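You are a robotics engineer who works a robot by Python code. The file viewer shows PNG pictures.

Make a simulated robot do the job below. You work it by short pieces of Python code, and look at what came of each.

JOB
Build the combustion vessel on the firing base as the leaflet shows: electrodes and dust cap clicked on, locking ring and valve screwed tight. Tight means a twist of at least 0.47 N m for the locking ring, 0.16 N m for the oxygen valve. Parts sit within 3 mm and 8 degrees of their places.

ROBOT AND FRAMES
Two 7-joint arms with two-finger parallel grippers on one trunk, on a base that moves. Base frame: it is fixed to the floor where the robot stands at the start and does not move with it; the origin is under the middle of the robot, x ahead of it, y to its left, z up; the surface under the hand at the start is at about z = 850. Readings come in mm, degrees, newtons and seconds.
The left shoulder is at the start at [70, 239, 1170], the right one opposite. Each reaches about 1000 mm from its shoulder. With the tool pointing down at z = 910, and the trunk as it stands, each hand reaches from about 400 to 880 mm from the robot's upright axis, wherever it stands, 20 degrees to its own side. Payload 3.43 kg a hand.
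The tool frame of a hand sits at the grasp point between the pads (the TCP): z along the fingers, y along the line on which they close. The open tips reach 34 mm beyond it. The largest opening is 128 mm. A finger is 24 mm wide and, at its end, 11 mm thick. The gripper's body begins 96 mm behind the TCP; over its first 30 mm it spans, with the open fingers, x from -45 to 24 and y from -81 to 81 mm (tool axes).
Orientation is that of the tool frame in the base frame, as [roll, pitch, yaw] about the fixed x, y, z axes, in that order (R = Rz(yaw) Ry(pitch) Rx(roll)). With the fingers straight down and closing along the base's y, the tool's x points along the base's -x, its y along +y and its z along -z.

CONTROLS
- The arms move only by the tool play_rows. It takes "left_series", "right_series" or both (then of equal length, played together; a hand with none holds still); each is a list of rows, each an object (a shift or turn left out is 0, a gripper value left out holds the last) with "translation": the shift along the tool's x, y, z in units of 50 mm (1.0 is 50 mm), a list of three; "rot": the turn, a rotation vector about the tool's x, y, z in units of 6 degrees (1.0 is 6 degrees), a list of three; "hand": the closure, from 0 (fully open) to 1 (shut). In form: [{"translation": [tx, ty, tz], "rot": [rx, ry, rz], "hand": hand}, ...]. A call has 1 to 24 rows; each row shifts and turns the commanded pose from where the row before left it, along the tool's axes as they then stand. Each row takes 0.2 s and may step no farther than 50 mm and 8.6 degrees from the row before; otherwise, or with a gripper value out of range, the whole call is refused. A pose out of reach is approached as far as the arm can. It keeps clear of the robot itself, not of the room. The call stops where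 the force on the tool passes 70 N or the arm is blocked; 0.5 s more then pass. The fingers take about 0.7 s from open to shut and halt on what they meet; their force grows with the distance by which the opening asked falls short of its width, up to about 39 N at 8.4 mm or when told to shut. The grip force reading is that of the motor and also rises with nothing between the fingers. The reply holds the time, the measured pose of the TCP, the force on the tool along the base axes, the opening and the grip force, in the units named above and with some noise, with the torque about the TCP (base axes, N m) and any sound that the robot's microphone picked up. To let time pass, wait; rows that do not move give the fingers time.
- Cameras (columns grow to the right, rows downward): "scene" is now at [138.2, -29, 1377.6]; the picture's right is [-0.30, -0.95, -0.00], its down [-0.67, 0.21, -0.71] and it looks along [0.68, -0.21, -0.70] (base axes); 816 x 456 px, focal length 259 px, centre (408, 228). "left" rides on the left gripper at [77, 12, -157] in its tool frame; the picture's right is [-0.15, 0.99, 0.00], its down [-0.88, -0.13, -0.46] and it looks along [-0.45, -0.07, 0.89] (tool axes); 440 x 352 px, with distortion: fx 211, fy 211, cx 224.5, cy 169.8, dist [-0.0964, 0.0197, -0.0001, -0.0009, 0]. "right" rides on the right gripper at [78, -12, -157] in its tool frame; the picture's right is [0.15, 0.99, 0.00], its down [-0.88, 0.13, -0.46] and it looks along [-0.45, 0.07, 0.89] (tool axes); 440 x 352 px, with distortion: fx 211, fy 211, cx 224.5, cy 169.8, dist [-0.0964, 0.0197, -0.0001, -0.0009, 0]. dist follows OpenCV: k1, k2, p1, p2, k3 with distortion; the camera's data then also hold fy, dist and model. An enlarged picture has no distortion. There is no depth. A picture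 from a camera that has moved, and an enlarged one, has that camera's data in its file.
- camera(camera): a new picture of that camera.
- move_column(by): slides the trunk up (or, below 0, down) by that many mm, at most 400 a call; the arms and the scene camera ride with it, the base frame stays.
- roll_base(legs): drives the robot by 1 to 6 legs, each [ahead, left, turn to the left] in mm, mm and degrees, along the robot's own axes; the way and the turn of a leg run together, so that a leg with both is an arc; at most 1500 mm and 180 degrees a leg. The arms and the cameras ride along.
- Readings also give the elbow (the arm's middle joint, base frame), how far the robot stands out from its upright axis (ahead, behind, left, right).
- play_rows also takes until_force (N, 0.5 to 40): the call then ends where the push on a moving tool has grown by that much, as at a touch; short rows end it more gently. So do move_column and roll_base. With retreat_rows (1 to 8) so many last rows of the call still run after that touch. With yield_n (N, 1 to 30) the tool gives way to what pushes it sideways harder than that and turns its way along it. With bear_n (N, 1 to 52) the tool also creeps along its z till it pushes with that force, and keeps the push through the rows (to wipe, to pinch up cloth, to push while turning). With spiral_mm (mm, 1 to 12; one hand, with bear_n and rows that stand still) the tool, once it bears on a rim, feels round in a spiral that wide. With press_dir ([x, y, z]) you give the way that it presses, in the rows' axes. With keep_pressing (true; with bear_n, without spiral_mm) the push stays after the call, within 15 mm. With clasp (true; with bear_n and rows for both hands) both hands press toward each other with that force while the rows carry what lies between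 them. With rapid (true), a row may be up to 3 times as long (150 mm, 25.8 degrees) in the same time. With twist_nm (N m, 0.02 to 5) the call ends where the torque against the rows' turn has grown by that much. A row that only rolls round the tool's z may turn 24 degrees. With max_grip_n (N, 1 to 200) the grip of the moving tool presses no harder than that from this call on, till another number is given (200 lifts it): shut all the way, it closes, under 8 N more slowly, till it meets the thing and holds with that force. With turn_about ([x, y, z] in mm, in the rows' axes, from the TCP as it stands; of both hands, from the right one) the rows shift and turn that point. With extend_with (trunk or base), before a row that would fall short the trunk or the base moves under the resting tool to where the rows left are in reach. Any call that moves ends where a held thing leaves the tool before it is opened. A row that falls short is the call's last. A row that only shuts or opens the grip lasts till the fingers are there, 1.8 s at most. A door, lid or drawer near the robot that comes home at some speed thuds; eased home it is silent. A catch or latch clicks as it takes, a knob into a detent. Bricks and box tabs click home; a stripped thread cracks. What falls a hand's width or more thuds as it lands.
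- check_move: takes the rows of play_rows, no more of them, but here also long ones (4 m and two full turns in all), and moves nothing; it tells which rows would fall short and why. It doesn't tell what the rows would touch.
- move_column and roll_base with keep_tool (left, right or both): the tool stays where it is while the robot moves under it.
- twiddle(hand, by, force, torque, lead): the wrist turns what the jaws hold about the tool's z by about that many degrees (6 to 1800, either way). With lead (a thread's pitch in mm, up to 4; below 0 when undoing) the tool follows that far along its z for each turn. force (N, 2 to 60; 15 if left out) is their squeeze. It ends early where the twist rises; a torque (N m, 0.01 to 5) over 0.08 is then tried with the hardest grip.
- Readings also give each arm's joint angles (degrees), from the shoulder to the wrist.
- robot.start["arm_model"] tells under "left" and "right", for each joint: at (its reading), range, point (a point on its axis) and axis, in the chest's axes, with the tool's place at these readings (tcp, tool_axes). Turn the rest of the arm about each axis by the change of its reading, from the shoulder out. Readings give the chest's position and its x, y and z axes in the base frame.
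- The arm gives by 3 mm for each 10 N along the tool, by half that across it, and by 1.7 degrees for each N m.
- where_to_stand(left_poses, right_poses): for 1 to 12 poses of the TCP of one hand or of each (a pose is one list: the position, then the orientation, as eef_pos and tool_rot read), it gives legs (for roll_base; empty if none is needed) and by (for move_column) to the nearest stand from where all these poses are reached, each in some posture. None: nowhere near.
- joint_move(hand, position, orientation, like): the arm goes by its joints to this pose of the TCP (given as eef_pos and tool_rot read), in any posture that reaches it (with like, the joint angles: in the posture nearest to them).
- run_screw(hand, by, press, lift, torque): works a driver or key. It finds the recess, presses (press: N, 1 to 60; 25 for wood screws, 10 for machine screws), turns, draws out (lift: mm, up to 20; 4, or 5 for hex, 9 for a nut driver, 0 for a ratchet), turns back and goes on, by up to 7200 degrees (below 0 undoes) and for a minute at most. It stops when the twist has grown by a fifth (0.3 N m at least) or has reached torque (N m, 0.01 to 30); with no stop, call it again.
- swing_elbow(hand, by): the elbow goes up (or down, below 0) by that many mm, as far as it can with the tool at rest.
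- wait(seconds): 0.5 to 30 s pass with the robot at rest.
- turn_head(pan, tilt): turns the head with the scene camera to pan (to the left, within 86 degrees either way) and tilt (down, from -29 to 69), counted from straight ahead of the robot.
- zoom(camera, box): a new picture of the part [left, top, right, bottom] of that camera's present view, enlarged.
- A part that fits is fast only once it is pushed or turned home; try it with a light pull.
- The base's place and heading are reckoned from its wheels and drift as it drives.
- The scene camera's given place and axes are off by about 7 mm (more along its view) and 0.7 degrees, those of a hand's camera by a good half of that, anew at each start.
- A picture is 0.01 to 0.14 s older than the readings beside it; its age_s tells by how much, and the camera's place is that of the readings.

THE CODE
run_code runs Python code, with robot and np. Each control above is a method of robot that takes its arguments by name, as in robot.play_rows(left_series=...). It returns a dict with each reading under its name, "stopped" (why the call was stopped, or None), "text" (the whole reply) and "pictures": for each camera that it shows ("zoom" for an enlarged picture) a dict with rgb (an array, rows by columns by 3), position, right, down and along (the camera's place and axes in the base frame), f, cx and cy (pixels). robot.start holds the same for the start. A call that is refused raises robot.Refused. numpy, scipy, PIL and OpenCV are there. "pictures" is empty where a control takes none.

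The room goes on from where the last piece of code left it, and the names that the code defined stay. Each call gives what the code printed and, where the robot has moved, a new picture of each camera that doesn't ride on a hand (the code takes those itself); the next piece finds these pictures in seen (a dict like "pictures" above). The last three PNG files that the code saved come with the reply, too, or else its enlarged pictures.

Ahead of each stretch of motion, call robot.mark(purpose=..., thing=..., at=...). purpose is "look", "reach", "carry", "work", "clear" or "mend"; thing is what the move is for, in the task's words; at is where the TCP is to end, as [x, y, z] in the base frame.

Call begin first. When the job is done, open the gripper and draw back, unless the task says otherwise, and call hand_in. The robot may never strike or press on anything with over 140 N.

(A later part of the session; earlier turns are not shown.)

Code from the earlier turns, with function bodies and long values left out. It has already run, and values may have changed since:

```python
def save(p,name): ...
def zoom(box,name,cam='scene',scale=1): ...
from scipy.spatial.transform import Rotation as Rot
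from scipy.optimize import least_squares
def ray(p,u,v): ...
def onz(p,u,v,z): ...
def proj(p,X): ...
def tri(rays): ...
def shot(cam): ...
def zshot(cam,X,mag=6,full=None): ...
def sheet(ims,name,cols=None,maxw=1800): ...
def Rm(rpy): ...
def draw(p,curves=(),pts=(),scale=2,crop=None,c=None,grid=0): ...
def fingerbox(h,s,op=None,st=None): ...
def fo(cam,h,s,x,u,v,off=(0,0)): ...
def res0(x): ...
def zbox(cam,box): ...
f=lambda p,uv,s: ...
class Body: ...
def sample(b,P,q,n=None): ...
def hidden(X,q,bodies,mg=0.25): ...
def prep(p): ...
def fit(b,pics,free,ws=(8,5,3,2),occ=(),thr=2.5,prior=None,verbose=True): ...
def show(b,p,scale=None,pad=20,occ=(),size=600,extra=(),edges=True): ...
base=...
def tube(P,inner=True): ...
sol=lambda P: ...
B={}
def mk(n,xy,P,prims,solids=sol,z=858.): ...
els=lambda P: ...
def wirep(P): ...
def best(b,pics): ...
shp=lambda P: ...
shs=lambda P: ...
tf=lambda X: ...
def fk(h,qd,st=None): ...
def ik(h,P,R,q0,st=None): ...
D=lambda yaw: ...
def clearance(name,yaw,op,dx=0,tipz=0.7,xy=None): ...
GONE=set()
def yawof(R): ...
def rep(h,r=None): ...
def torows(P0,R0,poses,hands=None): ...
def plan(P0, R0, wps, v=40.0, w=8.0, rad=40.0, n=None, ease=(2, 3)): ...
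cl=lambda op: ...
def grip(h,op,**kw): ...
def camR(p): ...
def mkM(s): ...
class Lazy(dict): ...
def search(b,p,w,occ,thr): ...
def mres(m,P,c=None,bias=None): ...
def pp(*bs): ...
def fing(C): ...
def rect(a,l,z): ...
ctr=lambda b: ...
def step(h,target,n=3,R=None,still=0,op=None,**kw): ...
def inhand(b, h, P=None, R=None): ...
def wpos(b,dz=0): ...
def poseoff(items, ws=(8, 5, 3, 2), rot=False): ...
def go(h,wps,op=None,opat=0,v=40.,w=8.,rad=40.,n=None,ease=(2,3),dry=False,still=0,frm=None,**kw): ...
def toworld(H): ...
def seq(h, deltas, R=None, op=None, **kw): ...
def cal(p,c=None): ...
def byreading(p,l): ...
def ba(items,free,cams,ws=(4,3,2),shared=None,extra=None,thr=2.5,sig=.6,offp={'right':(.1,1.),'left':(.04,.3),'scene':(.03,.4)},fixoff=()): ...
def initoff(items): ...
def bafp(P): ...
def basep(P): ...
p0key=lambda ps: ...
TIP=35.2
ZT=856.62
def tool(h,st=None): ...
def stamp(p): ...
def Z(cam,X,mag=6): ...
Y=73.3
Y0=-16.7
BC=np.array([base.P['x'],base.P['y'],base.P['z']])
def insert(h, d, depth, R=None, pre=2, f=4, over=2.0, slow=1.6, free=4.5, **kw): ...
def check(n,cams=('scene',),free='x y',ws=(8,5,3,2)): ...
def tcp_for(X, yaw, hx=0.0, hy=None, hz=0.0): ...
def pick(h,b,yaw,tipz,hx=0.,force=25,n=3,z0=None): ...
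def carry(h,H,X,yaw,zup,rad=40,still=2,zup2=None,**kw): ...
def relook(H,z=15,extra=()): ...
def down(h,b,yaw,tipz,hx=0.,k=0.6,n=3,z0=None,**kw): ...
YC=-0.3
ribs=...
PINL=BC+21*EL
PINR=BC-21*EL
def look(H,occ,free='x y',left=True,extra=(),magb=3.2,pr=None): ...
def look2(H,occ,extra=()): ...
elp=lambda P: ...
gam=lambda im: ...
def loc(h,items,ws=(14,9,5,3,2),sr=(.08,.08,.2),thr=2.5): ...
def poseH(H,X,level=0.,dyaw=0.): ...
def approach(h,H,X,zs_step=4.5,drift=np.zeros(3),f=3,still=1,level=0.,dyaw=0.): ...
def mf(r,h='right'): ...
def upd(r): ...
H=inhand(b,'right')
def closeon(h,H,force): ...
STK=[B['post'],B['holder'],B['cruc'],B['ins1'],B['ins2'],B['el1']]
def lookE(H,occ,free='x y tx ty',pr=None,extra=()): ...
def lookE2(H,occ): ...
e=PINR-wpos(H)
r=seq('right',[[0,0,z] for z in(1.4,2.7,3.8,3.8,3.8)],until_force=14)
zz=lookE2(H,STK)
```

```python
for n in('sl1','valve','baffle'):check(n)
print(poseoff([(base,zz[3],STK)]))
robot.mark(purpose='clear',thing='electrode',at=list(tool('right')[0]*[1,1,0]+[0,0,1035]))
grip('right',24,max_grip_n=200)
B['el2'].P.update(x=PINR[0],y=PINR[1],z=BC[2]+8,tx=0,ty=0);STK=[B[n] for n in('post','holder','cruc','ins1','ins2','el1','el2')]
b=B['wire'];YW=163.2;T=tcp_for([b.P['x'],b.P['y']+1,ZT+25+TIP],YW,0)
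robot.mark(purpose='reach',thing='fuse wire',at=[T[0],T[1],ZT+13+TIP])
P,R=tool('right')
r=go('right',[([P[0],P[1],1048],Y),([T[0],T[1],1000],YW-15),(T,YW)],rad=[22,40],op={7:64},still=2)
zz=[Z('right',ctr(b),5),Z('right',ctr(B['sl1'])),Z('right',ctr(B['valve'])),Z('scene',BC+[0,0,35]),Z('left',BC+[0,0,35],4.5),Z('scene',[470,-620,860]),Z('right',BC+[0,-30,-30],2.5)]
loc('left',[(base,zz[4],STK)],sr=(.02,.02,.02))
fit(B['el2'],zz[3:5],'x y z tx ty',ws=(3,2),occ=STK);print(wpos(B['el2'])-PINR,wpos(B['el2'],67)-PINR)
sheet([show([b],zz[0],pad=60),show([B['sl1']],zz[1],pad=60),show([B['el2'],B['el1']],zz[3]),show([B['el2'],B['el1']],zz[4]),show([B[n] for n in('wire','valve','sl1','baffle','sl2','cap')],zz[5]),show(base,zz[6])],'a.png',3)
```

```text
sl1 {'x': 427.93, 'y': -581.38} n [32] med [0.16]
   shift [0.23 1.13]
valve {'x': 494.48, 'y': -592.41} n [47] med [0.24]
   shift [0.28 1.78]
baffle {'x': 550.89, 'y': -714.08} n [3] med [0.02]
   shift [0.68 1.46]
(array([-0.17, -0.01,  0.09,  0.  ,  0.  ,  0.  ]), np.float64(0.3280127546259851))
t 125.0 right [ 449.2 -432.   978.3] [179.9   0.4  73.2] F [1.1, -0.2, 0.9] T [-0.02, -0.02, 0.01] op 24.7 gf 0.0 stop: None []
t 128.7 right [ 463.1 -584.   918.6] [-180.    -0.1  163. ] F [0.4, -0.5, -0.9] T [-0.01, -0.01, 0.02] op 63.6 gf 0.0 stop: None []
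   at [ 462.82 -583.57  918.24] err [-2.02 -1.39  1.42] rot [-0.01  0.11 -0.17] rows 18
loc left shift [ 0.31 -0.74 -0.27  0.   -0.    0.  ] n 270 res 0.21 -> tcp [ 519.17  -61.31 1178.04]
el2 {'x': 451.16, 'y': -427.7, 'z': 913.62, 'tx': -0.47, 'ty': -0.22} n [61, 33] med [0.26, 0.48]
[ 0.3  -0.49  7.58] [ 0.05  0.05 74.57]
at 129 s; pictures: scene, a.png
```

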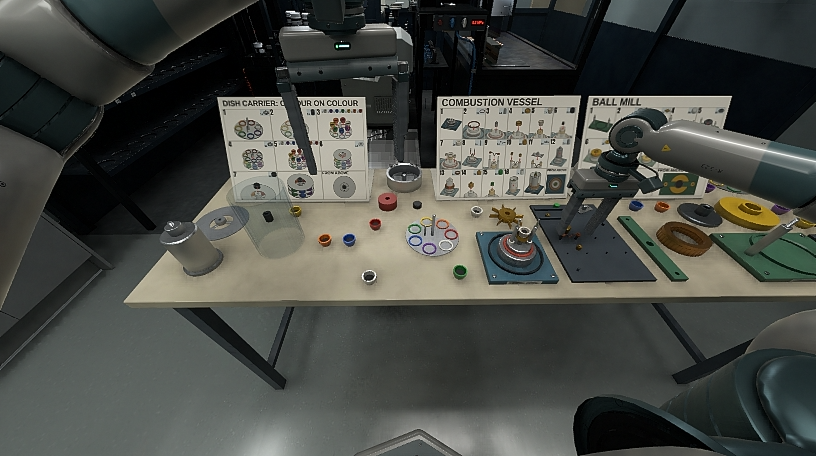

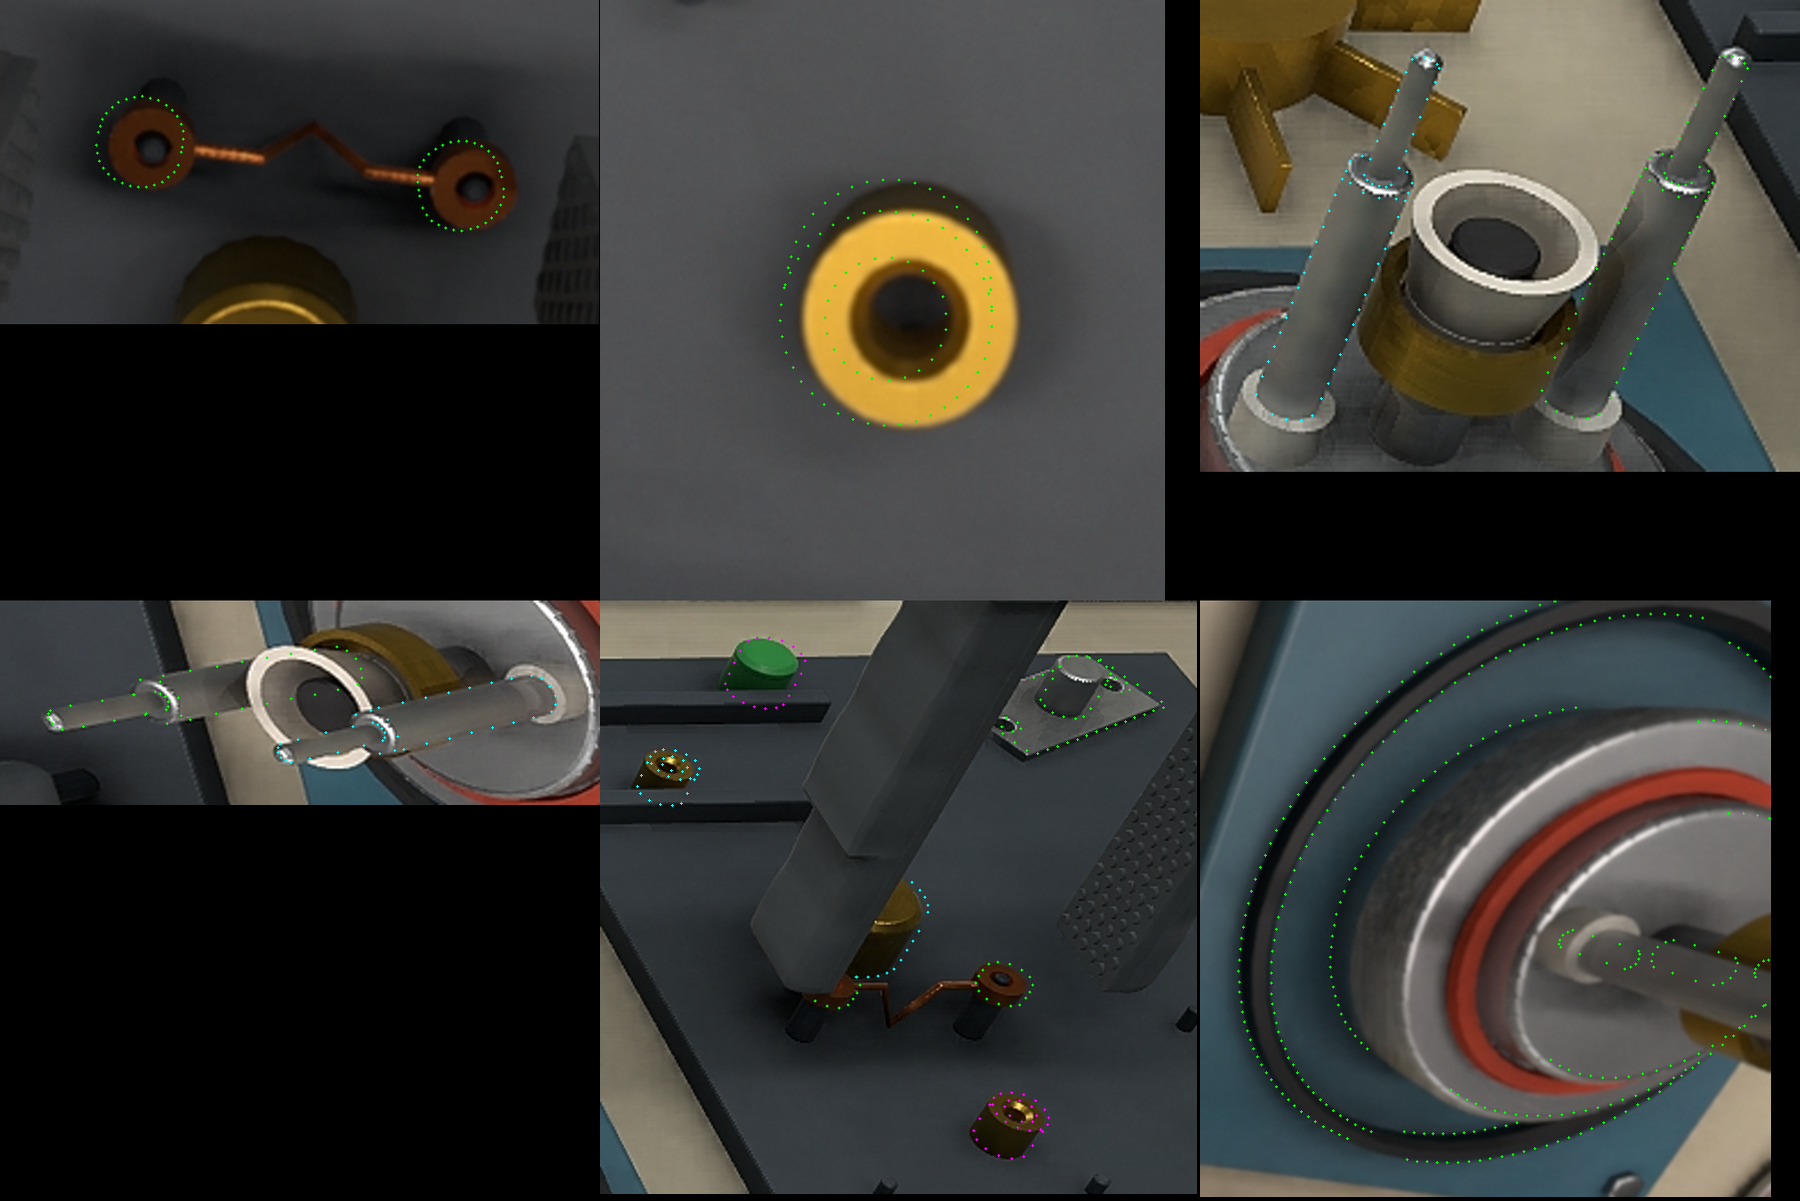

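```python
def rigid(bodies,pics,ws=(6,4,3,2),occ=()):
    c=np.mean([[b.P['x'],b.P['y']] for b in bodies],0)
    def mv(P,x):
        R=Rot.from_euler('z',x[2],degrees=True).as_matrix()[:2,:2];p=c+R@(np.array([P['x'],P['y']])-c)+x[:2];return dict(P,x=p[0],y=p[1],yaw=P['yaw']+x[2])
    tot=np.zeros(3)
    for w in ws:
        M=[search(b,p,w,[b]+[o for o in occ if o is not b],2.5) for b in bodies for p in pics];M=[m for m in M if m['ok'].any()]
        s=least_squares(lambda x:np.concatenate([mres(m,mv(m['b'].P,x)) for m in M]),np.zeros(3),loss='cauchy',f_scale=max(w/4,.6))
        for b in bodies:b.P=mv(b.P,s.x)
        tot+=s.x
    print('rigid',c,tot,np.median(np.abs(s.fun)));return c,tot
TR=[B[n] for n in('wire','valve','sl1','baffle','sl2','cap')]+ribs
c_,tot=rigid(TR,[zz[5]],occ=TR[:6])
loc('right',[(B['sl1'],zz[1]),(B['wire'],zz[0]),(base,zz[6],STK)]);pp(inhand(b,'right'),b)
YW=180+b.P['yaw']
down('right',b,YW,-1.0,k=.8,n=3)
zz=[Z('right',ctr(b),5),Z('right',ctr(B['sl1'])),Z('right',BC+[0,-30,-30],2.5)]
loc('right',[(B['sl1'],zz[1]),(B['wire'],zz[0]),(base,zz[2],STK)]);H=inhand(b,'right');pp(H)
sheet([gam(show([b],zz[0],pad=60,size=900))],'a.png')
```

```text
rigid [ 524.67 -614.58] [0.26 1.76 0.3 ] 0.2706305521120083
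loc right shift [-0.2  -0.07  0.21 -0.    0.    0.01] n 397 res 0.24 -> tcp [ 462.62 -583.63  918.45]
wire_h {'yaw': np.float64(-179.58), 'x': np.float64(-1.75), 'y': np.float64(-2.83), 'z': np.float64(-48.0), 'r': 5.46, 'h': 4.12, 'sp': 21.01}
wire {'yaw': np.float64(-16.54), 'x': np.float64(465.02), 'y': np.float64(-581.45), 'z': 870.44, 'r': 5.46, 'h': 4.12, 'sp': 21.01}
t 129.8 right [ 465.4 -581.7  904.2] [-179.9    0.2  163.6] F [0.3, 0.4, -0.5] T [0.0, 0.01, 0.0] op 63.6 gf 0.1 stop: None []
   at [ 466.07 -581.08  903.37] err [ 1.14  0.65 -1.27]
loc right shift [-0.01  0.12  0.89  0.02  0.02 -0.01] n 383 res 0.25 -> tcp [ 466.06 -580.96  904.26]
wire_h {'yaw': np.float64(179.96), 'x': np.float64(0.95), 'y': np.float64(0.73), 'z': np.float64(-33.82), 'r': 5.46, 'h': 4.12, 'sp': 21.01}
at 130 s; pictures: scene, a.png
```

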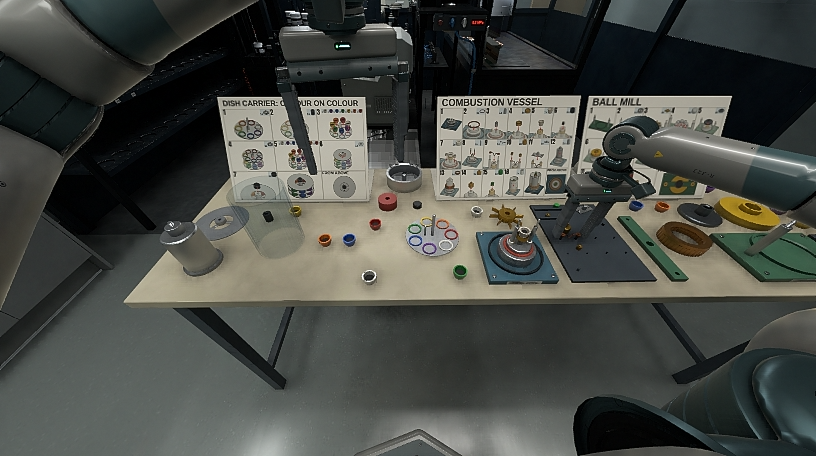

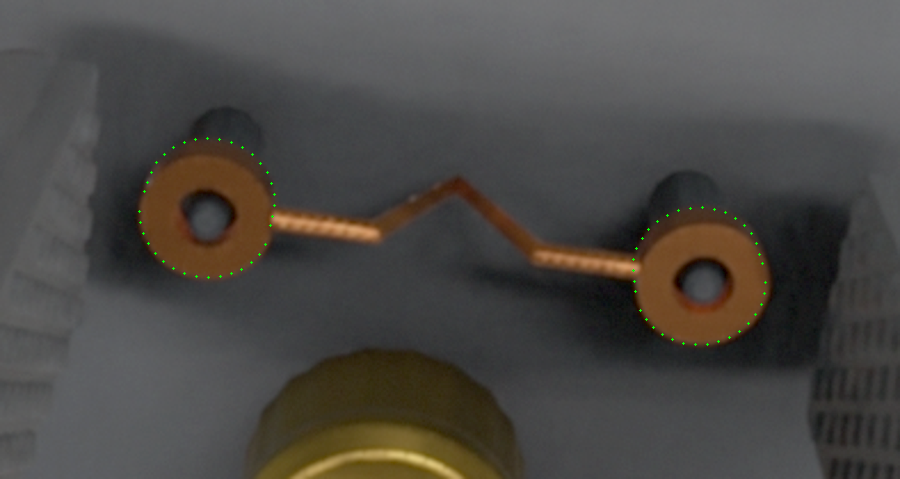

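```python
closeon('right',H,12)
zz=[Z('right',ctr(b),5),Z('scene',ctr(b))];fit(H,zz[:1],'x y yaw',ws=(8,5,3,2))
robot.mark(purpose='carry',thing='fuse wire',at=list(tcp_for(BC+[0,0,53.6],163.3,H.P['x'],None,H.P['z'])))
r=carry('right',H,BC+[0,0,81],163.3,1056,rad=[60,14],still=2,ease=(5,3))
def lookW(H,occ,free='x y z yaw tx ty',pr=None,zc=60):
    zz=[Z('right',BC+[0,0,5],3.0),Z('right',BC+[0,0,zc],5),Z('left',BC+[0,0,45],4),Z('scene',BC+[0,0,45])]
    loc('right',[(base,zz[0],[H]+occ)]+[(B[n],zz[1],[H]+occ) for n in('cruc','holder','el1','el2')])
    loc('left',[(b_,zz[2],[H]+occ) for b_ in(base,B['cruc'],B['el1'])],sr=(.02,.02,.02))
    fit(H,zz[1:],free,ws=(6,4,3,2),occ=occ,prior=pr or {'z':.5,'tx':1,'ty':2});W=toworld(H)
    print('centre',wpos(H)-BC,'yaw',(W.P['yaw']-Y0+90)%180-90,'tilt',W.P['tx'],W.P['ty']);return zz
zz=lookW(H,STK,zc=70)
sheet([show([H,B['el1'],B['el2']],p,size=600,pad=30,occ=STK) for p in zz[1:]],'a.png',3)
```

```text
t 131.0 right [ 467.1 -581.2  903.6] [179.8   0.1 163.6] F [-0.2, -0.3, 0.4] T [-0.08, 0.02, 0.0] op 52.4 gf 11.2 stop: None []
wire_h {'x': 0.6, 'y': -0.22, 'yaw': 180.35} n [69] med [0.23]
t 134.2 right [ 456.9 -407.8 1020.3] [-179.8    0.2  163.5] F [0.3, -0.2, -0.2] T [0.0, -0.02, -0.01] op 52.2 gf 10.6 stop: None []
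   at [ 456.97 -407.22 1020.24] err [-0.43  0.26 -0.63] rot [-0.28 -0.09  0.21] rows 15
loc right shift [-1.05 -0.31  0.71 -0.03 -0.01 -0.05] n 670 res 0.32 -> tcp [ 455.92 -407.52 1020.95]
loc left shift [ 0.21 -0.77 -0.27  0.   -0.    0.  ] n 299 res 0.2 -> tcp [ 519.28  -61.2  1178.04]
wire_h {'x': 0.59, 'y': -0.26, 'z': -33.85, 'yaw': 180.43, 'tx': 0.03, 'ty': -0.63} n [68, 10, 28] med [0.29, 0.44, 0.35]
centre [-1.4  -0.2  81.05] yaw 0.5779660009740581 tilt -0.1606302145644352 0.5177364362185232
at 134 s; pictures: scene, a.png
```

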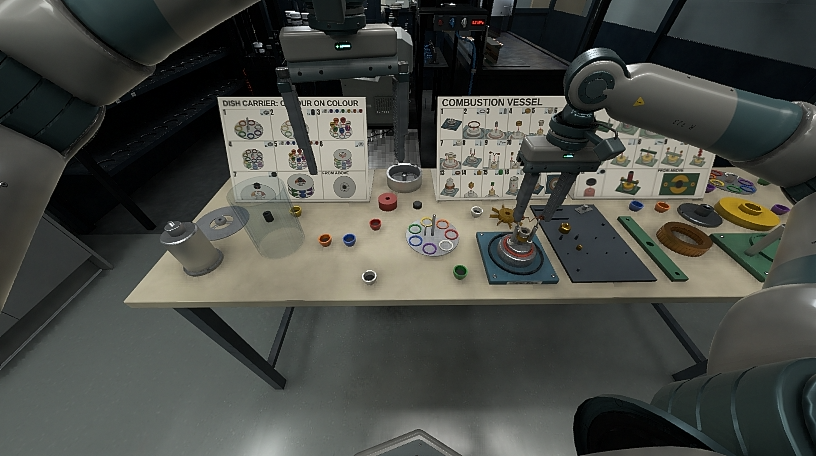

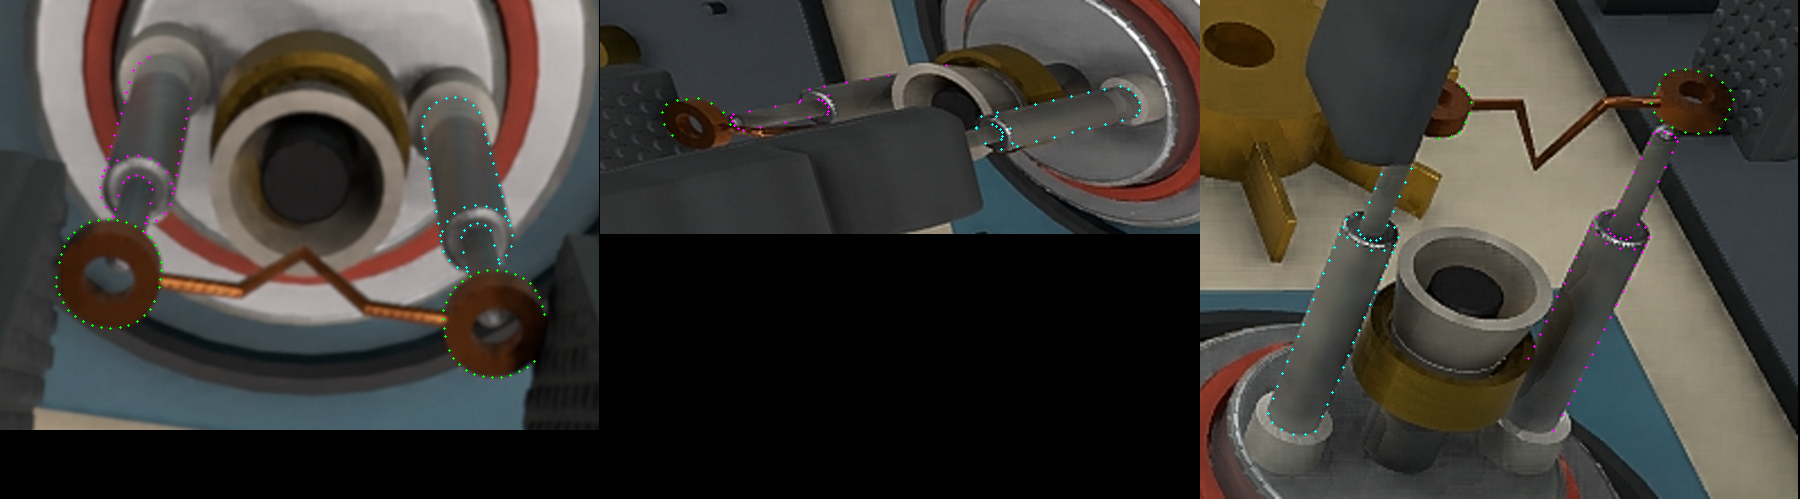

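```python
T,R=poseH(H,BC+[0,0,77.2],0,-.58);d=T-tool('right')[0];d[:2]*=.8
r=seq('right',[[d[0],d[1],d[2]*k] for k in(.35,.75,1,1)],R=R,until_force=3)
zz=lookW(H,STK,zc=70)
sheet([show([H,B['el1'],B['el2']],p,size=600,pad=30,occ=STK) for p in zz[1:]],'a.png',3)
```

```text
t 135.6 right [ 458.3 -408.5 1017. ] [-179.8    0.1  163. ] F [0.5, 1.2, -0.6] T [0.0, 0.03, -0.02] op 52.2 gf 9.9 stop: None []
   at [ 457.7  -407.08 1016.85] moved [ 1.78  0.45 -4.1 ] rot [0.08 0.08 0.1 ]
loc right shift [-0.51 -0.3   0.54 -0.02 -0.01 -0.05] n 675 res 0.33 -> tcp [ 457.18 -407.38 1017.39]
loc left shift [ 0.22 -0.66 -0.21  0.   -0.    0.  ] n 292 res 0.19 -> tcp [ 519.27  -61.28 1177.98]
wire_h {'x': 0.74, 'y': -0.22, 'z': -33.56, 'yaw': 180.5, 'tx': -0.09, 'ty': -1.35} n [68, 12, 28] med [0.38, 0.46, 0.25]
centre [-0.33 -0.   77.79] yaw 0.1149884126666052 tilt 0.23106856456162414 1.2325206530748538
at 136 s; pictures: scene, a.png
```

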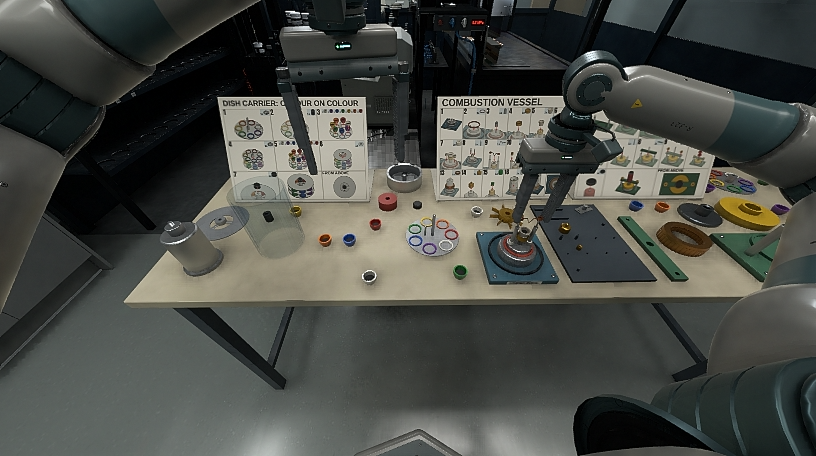

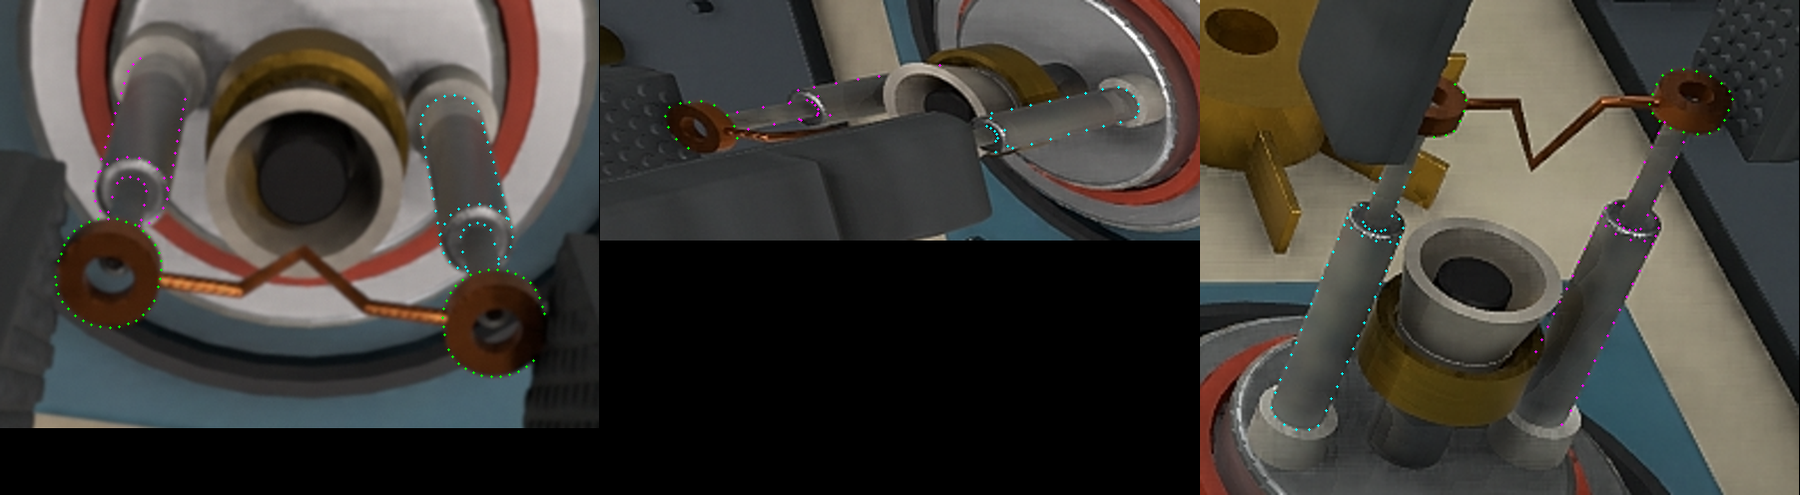

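```python
r=seq('right',[[.1,0,-z] for z in(1.3,2.6,3.9,5.2,7,9.5,12,14.5,17,19.5,21.3,22.6,23.6,24.2,24.2)],until_force=3.5)
zz=lookW(H,STK,zc=50)
sheet([show([H,B['el1'],B['el2']],p,size=600,pad=30,occ=STK) for p in zz[1:]],'a.png',3)
```

```text
t 138.9 right [ 457.4 -407.3  993.1] [-179.9    0.1  163. ] F [0.4, 0.4, 1.6] T [0.01, -0.02, -0.01] op 52.2 gf 10.8 stop: None []
   at [ 458.05 -406.43  993.54] moved [  0.87   0.96 -23.86] rot [0.12 0.03 0.08]
loc right shift [-0.39 -0.88  0.77 -0.05 -0.04 -0.06] n 650 res 0.29 -> tcp [ 457.66 -407.31  994.31]
loc left shift [ 0.21 -0.69 -0.18  0.   -0.    0.  ] n 257 res 0.2 -> tcp [ 519.17  -61.06 1178.12]
wire_h {'x': 0.6, 'y': -0.26, 'z': -33.81, 'yaw': 180.31, 'tx': -0.14, 'ty': -0.95} n [60, 10, 25] med [0.31, 0.1, 0.19]
centre [ 0.29  0.12 54.45] yaw -0.04617891079718106 tilt 0.2364160619525429 0.8389998242600364
at 139 s; pictures: scene, a.png
```

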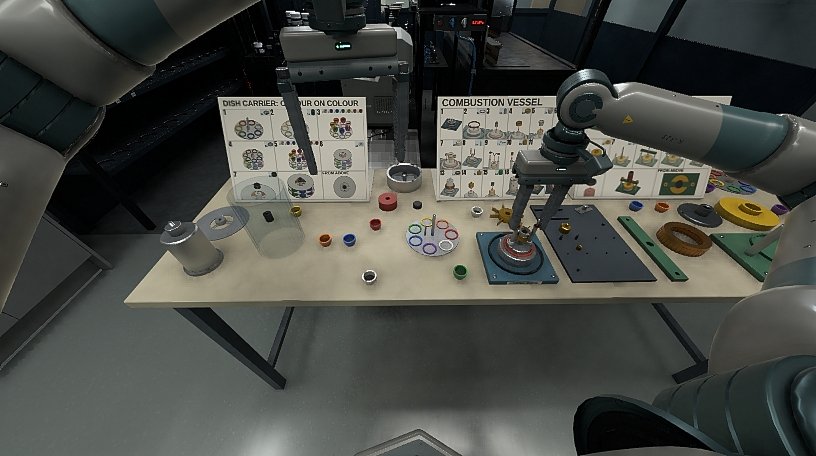

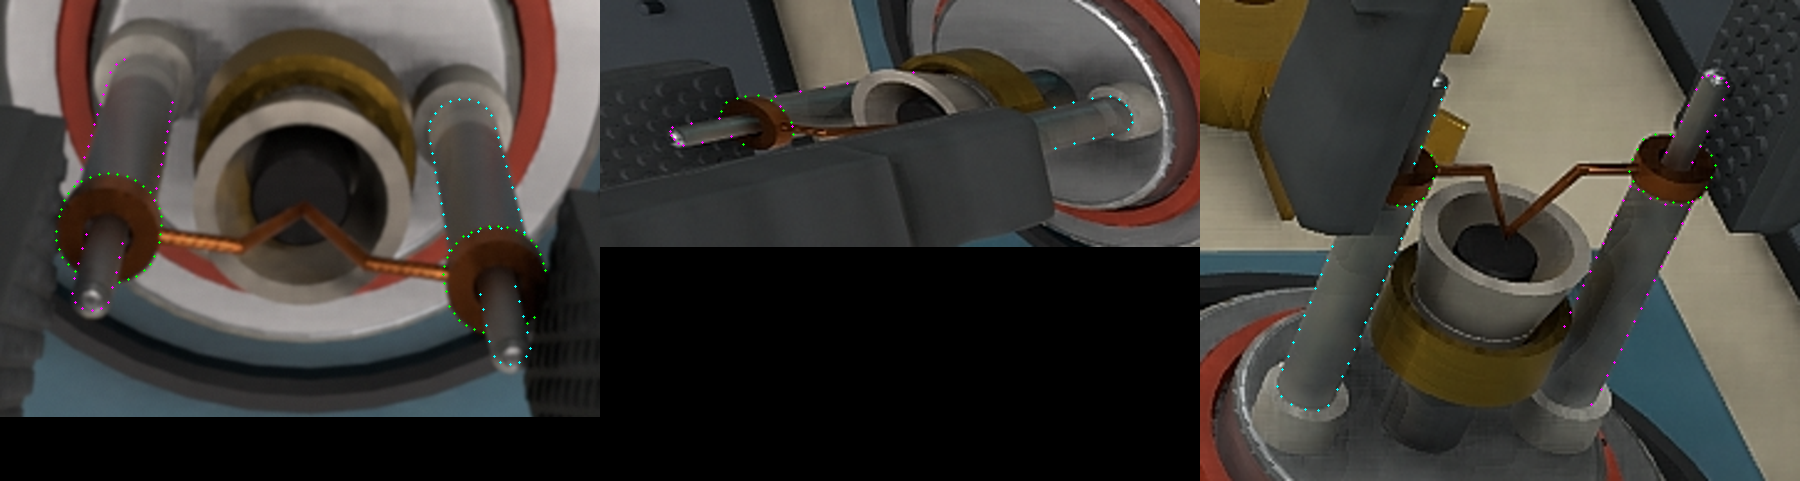

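```python
robot.mark(purpose='clear',thing='fuse wire',at=list(tool('right')[0]*[1,1,0]+[0,0,1030]))
grip('right',63,max_grip_n=200)
B['wire'].P.update(x=BC[0],y=BC[1],z=BC[2]+54,yaw=Y0);STK.append(B['wire'])
b=B['sl1'];Y2=163.3;T=tcp_for([b.P['x'],b.P['y'],ZT+16+TIP],Y2,3)
robot.mark(purpose='reach',thing='brass sleeve',at=[T[0],T[1],ZT+2+TIP])
P,R=tool('right')
r=go('right',[([P[0],P[1],1045],Y2),([T[0],T[1],1030],Y2),(T,Y2)],rad=[20,45],op={6:22},still=2)
zz=[Z('right',ctr(b),6),Z('right',BC+[0,-30,-30],2.5),Z('scene',BC+[0,0,35]),Z('left',BC+[0,0,35],4.5)]
loc('right',[(b,zz[0]),(base,zz[1],STK)]);pp(inhand(b,'right'));loc('left',[(b_,zz[3],STK) for b_ in(base,B['cruc'],B['el1'])],sr=(.02,.02,.02))
fit(B['wire'],zz[2:],'x y z yaw',ws=(3,2),occ=STK);print(wpos(B['wire'])-BC)
sheet([show([b],zz[0],pad=100),show([B['wire']],zz[2],pad=50),show([B['wire']],zz[3],pad=50)],'a.png',3)
```

```text
t 139.4 right [ 458.2 -406.7  991.7] [180.    0.1 162.9] F [0.3, 0.0, -0.2] T [0.03, 0.0, 0.02] op 63.0 gf 0.0 stop: None []
t 142.3 right [ 429.4 -582.3  909.7] [-179.9    0.2  163.1] F [-0.5, 0.4, 0.3] T [0.0, 0.01, 0.01] op 22.4 gf 0.0 stop: None []
   at [ 429.11 -583.05  909.11] err [-1.47 -0.64  1.29] rot [-0.22 -0.16 -0.22] rows 13
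loc right shift [-0.83 -0.69  0.49 -0.02  0.01  0.01] n 335 res 0.29 -> tcp [ 428.28 -583.74  909.59]
sl1_h {'yaw': np.float64(-162.79), 'x': np.float64(1.38), 'y': np.float64(-2.4), 'z': np.float64(-52.96), 'r': 6.02, 'h': 9.86, 'ri': 3.45}
loc left shift [ 0.25 -0.67 -0.32  0.   -0.    0.  ] n 335 res 0.2 -> tcp [ 519.21  -61.29 1177.98]
wire {'x': 457.28, 'y': -407.32, 'z': 960.08, 'yaw': -16.67} n [34, 29] med [0.11, 0.24]
[ 0.4  -0.23 54.03]
at 142 s; pictures: scene, a.png
```

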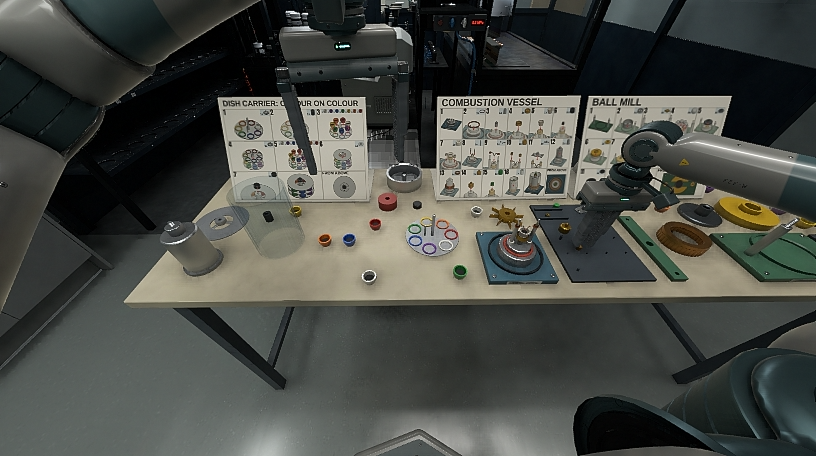

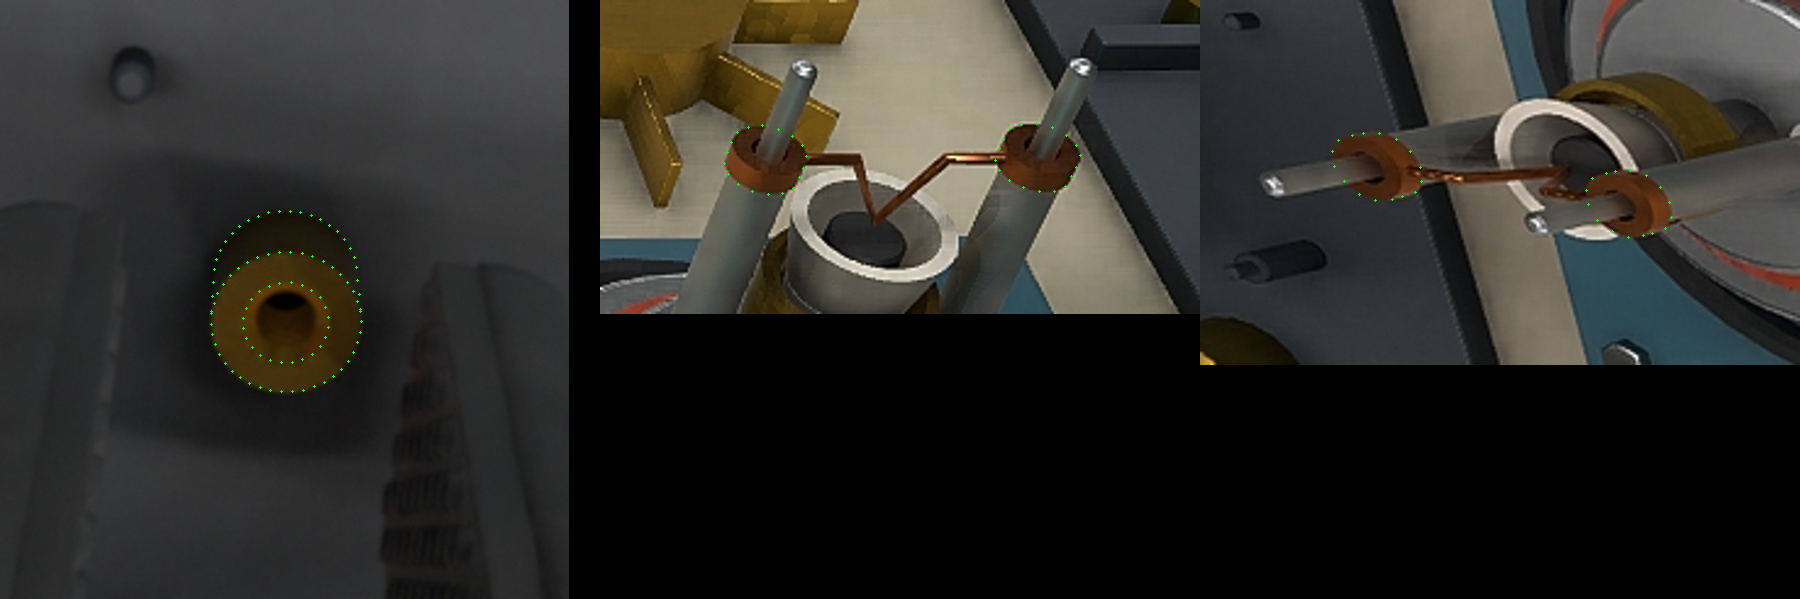

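```python
down('right',b,Y2,1.5,hx=3,k=.75,n=3)
zz=[Z('right',ctr(b),6),Z('right',BC+[0,-30,-30],2.5)]
loc('right',[(b,zz[0]),(base,zz[1],STK)]);H=inhand(b,'right');pp(H)
assert abs(H.P['y'])<3 and -39.5<H.P['z']<-35
grip('right',0,max_grip_n=15);GONE.add('sl1');H.P['y']=YC
robot.mark(purpose='carry',thing='brass sleeve',at=list(tcp_for(PINL+[0,0,58.1],Y2,H.P['x'],None,H.P['z'])))
r=carry('right',H,PINL+[0,0,81],Y2,1048,rad=[50,14],still=2)
def lookS(H,occ,pin,free='x y',pr=None):
    zz=[Z('right',BC+[0,0,5],3.0),Z('right',BC+[0,0,65],5),Z('right',wpos(H,3),6),Z('scene',BC+[0,0,55])]
    loc('right',[(base,zz[0],[H]+occ)]+[(B[n],zz[1],[H]+occ) for n in('cruc','wire','el1','el2')]+[(B[n],zz[2],[H]+occ) for n in('wire','el1','el2')])
    fit(H,zz[2:],free,ws=(6,4,3,2),occ=occ,prior=pr or {'z':.4});print('offset',wpos(H)-pin);return zz
zz=lookS(H,STK,PINL,'x y z')
sheet([show([H,B['el1'],B['wire']],p,size=600,pad=30,occ=STK) for p in zz[1:]],'a.png',3)
```

```text
t 143.6 right [ 430.  -581.6  893.1] [-179.9    0.2  163.5] F [-0.2, 0.3, 0.2] T [0.0, 0.01, 0.01] op 22.4 gf 0.1 stop: None []
   at [ 430.92 -581.39  892.55] err [ 0.35  1.02 -0.77]
loc right shift [-0.61 -0.82  0.98 -0.    0.02 -0.15] n 319 res 0.27 -> tcp [ 430.32 -582.2   893.53]
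sl1_h {'yaw': np.float64(-163.04), 'x': np.float64(2.76), 'y': np.float64(-0.25), 'z': np.float64(-36.9), 'r': 6.02, 'h': 9.86, 'ri': 3.45}
t 144.8 right [ 429.5 -581.9  892.5] [180.   -0.1 163.4] F [-0.7, -1.1, -0.6] T [-0.03, -0.01, 0.0] op 10.6 gf 18.5 stop: None []
t 147.7 right [ 466.2 -388.3 1025.3] [-180.    -0.2  163.5] F [0.2, -0.2, -0.1] T [-0.01, -0.03, 0.0] op 10.6 gf 18.3 stop: None []
   at [ 466.35 -387.54 1025.61] err [0.87 0.52 1.66] rot [0.01 0.15 0.18] rows 14
loc right shift [-0.51 -0.87  0.53 -0.02 -0.05 -0.06] n 603 res 0.44 -> tcp [ 465.84 -388.41 1026.14]
sl1_h {'x': 3.1, 'y': -0.24, 'z': -36.41} n [62, 19] med [0.32, 0.48]
offset [-0.05 -0.31 83.69]
at 148 s; pictures: scene, a.png
```

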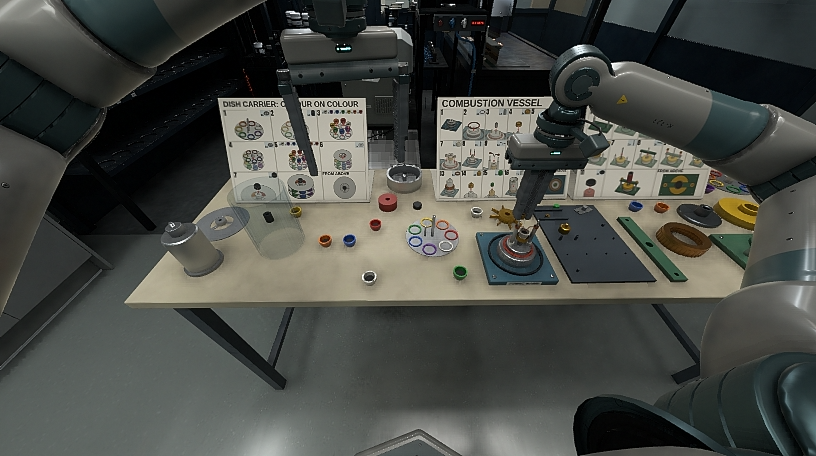

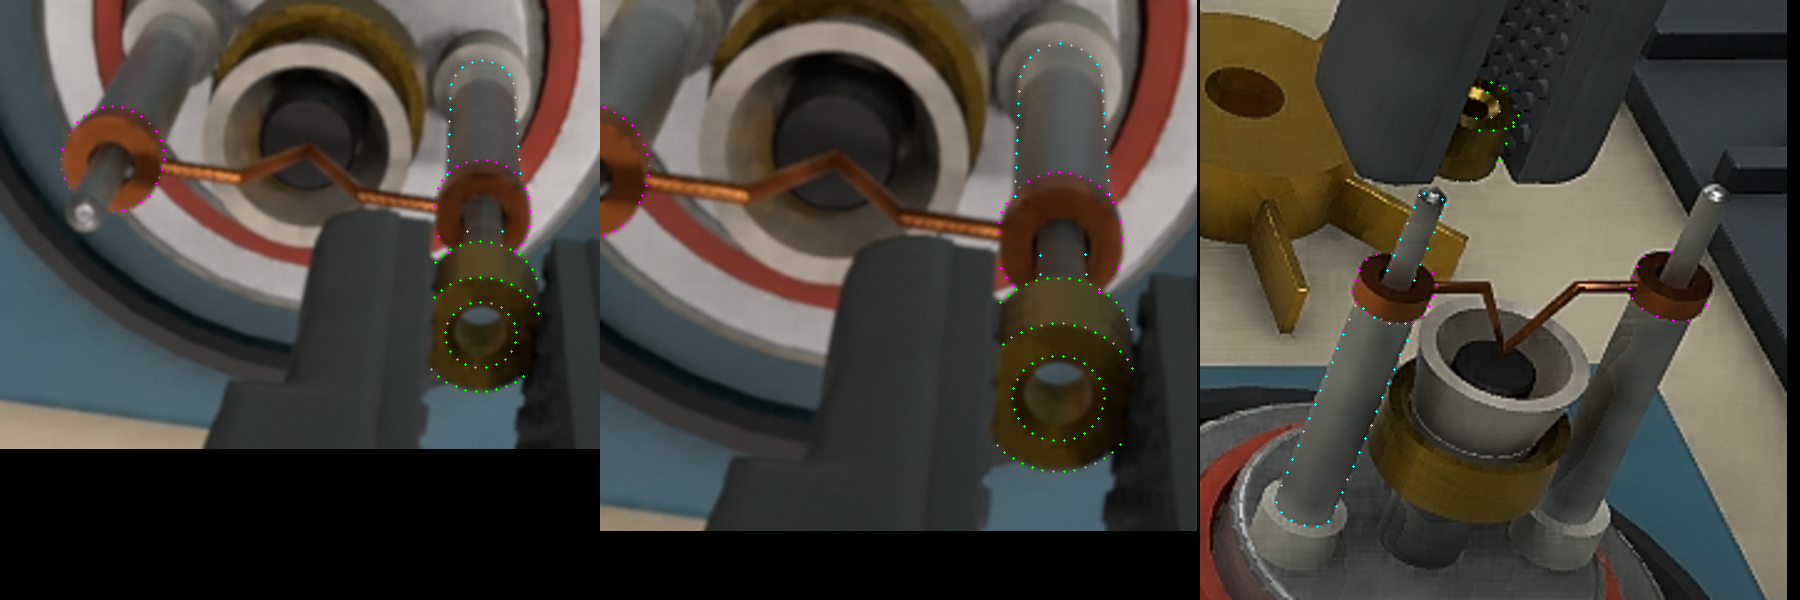

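```python
e=PINL-wpos(H);dep=-e[2]-58.1
def slide(h,d,gap,dep,f=3.5,over=1.0):
    zs=list(np.linspace(0,gap-1,max(int(np.ceil((gap-1)/2.5)),1)+1)[1:])+[gap-1+1.3*k for k in range(1,5)]
    while zs[-1]<dep+over-1e-6:zs.append(min(zs[-1]+(2.5 if dep-zs[-1]>4.5 else 1.3),dep+over))
    return seq(h,[[d[0],d[1],-z] for z in zs+zs[-1:]],until_force=f)
r=slide('right',[e[0]-.3,e[1]],-e[2]-75.6,dep)
zz=lookS(H,STK,PINL,'x y')
sheet([show([H,B['el1'],B['wire']],p,size=600,pad=30,occ=STK) for p in zz[2:]],'a.png',2)
```

```text
t 149.5 right [ 466.  -388.8 1016.3] [-180.    -0.2  163.5] F [-0.1, 0.7, -0.7] T [-0.02, -0.01, -0.02] op 10.6 gf 18.9 stop: stopped in row 7 (right hand): the force on the tool changed by as much as was asked; the commanded pose now lies on the row's line, as far along as the tool got []
   at [ 466.18 -388.31 1016.37] moved [ 0.34  0.1  -9.77] rot [0.05 0.07 0.05]
loc right shift [-0.49 -0.37 -0.39  0.02 -0.06 -0.02] n 585 res 0.44 -> tcp [ 465.69 -388.68 1015.97]
sl1_h {'x': 3.11, 'y': -0.23} n [60, 19] med [0.32, 0.2]
offset [-0.22 -0.55 73.53]
at 150 s; pictures: scene, a.png
```

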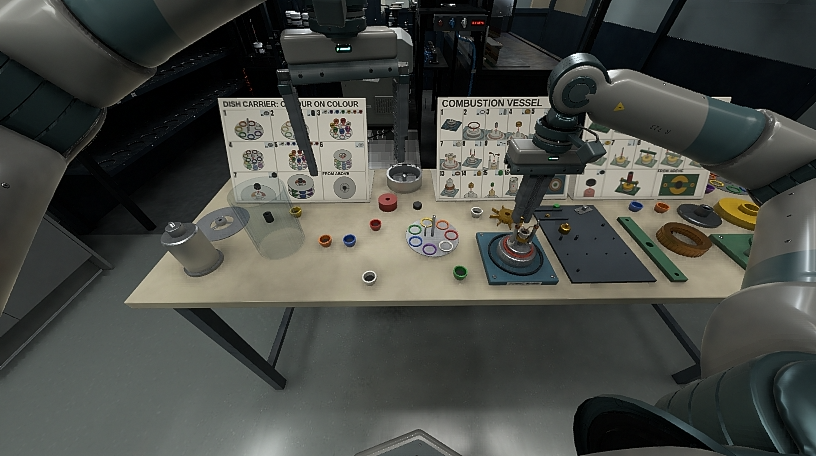

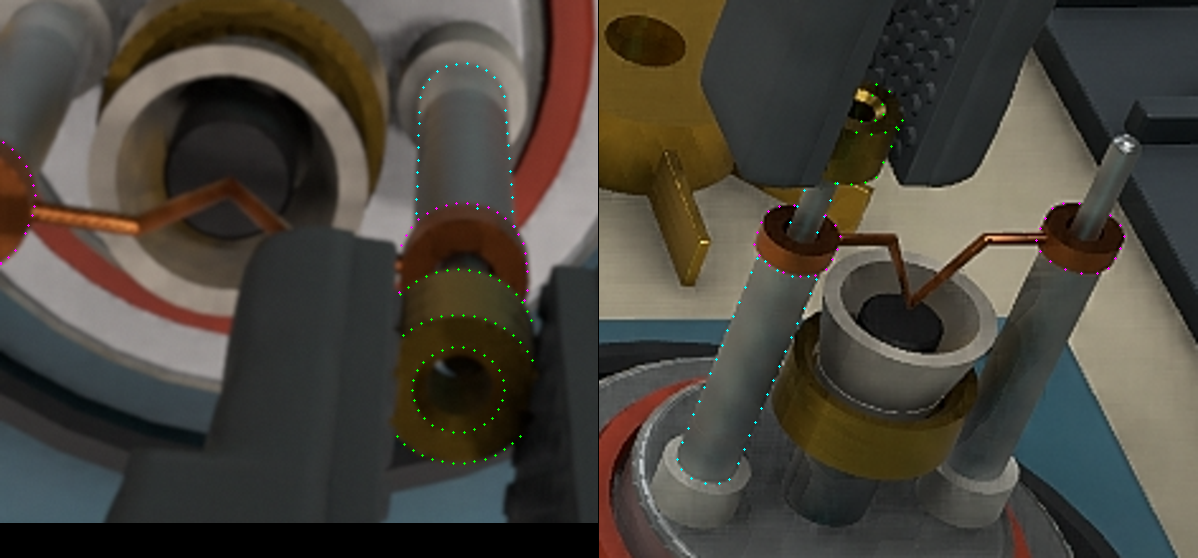

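```python
e=PINL-wpos(H);dep=-e[2]-58.1
r=seq('right',[[e[0]*.7,e[1]*.8,-z] for z in(.3,1.5,3,5,7.5,10,12,13.5,14.8,dep+.8,dep+.8)],until_force=4.5)
zz=lookS(H,STK,PINL,'x y')
sheet([show([H,B['el1'],B['wire']],p,size=600,pad=30,occ=STK) for p in zz[2:]],'a.png',2)
```

```text
t 151.9 right [ 466.7 -387.   999.8] [-179.9   -0.2  163.5] F [0.0, -1.0, 1.4] T [-0.05, -0.02, 0.0] op 10.6 gf 18.3 stop: None []
   at [ 466.91 -386.71 1000.52] moved [  1.22   1.97 -15.46] rot [-0.1   0.05  0.02]
loc right shift [-0.65 -0.78  0.52 -0.03 -0.02 -0.16] n 544 res 0.43 -> tcp [ 466.26 -387.49 1001.04]
sl1_h {'x': 3.08, 'y': -0.23} n [64, 17] med [0.24, 0.22]
offset [ 0.37  0.56 58.59]
at 152 s; pictures: scene, a.png
```

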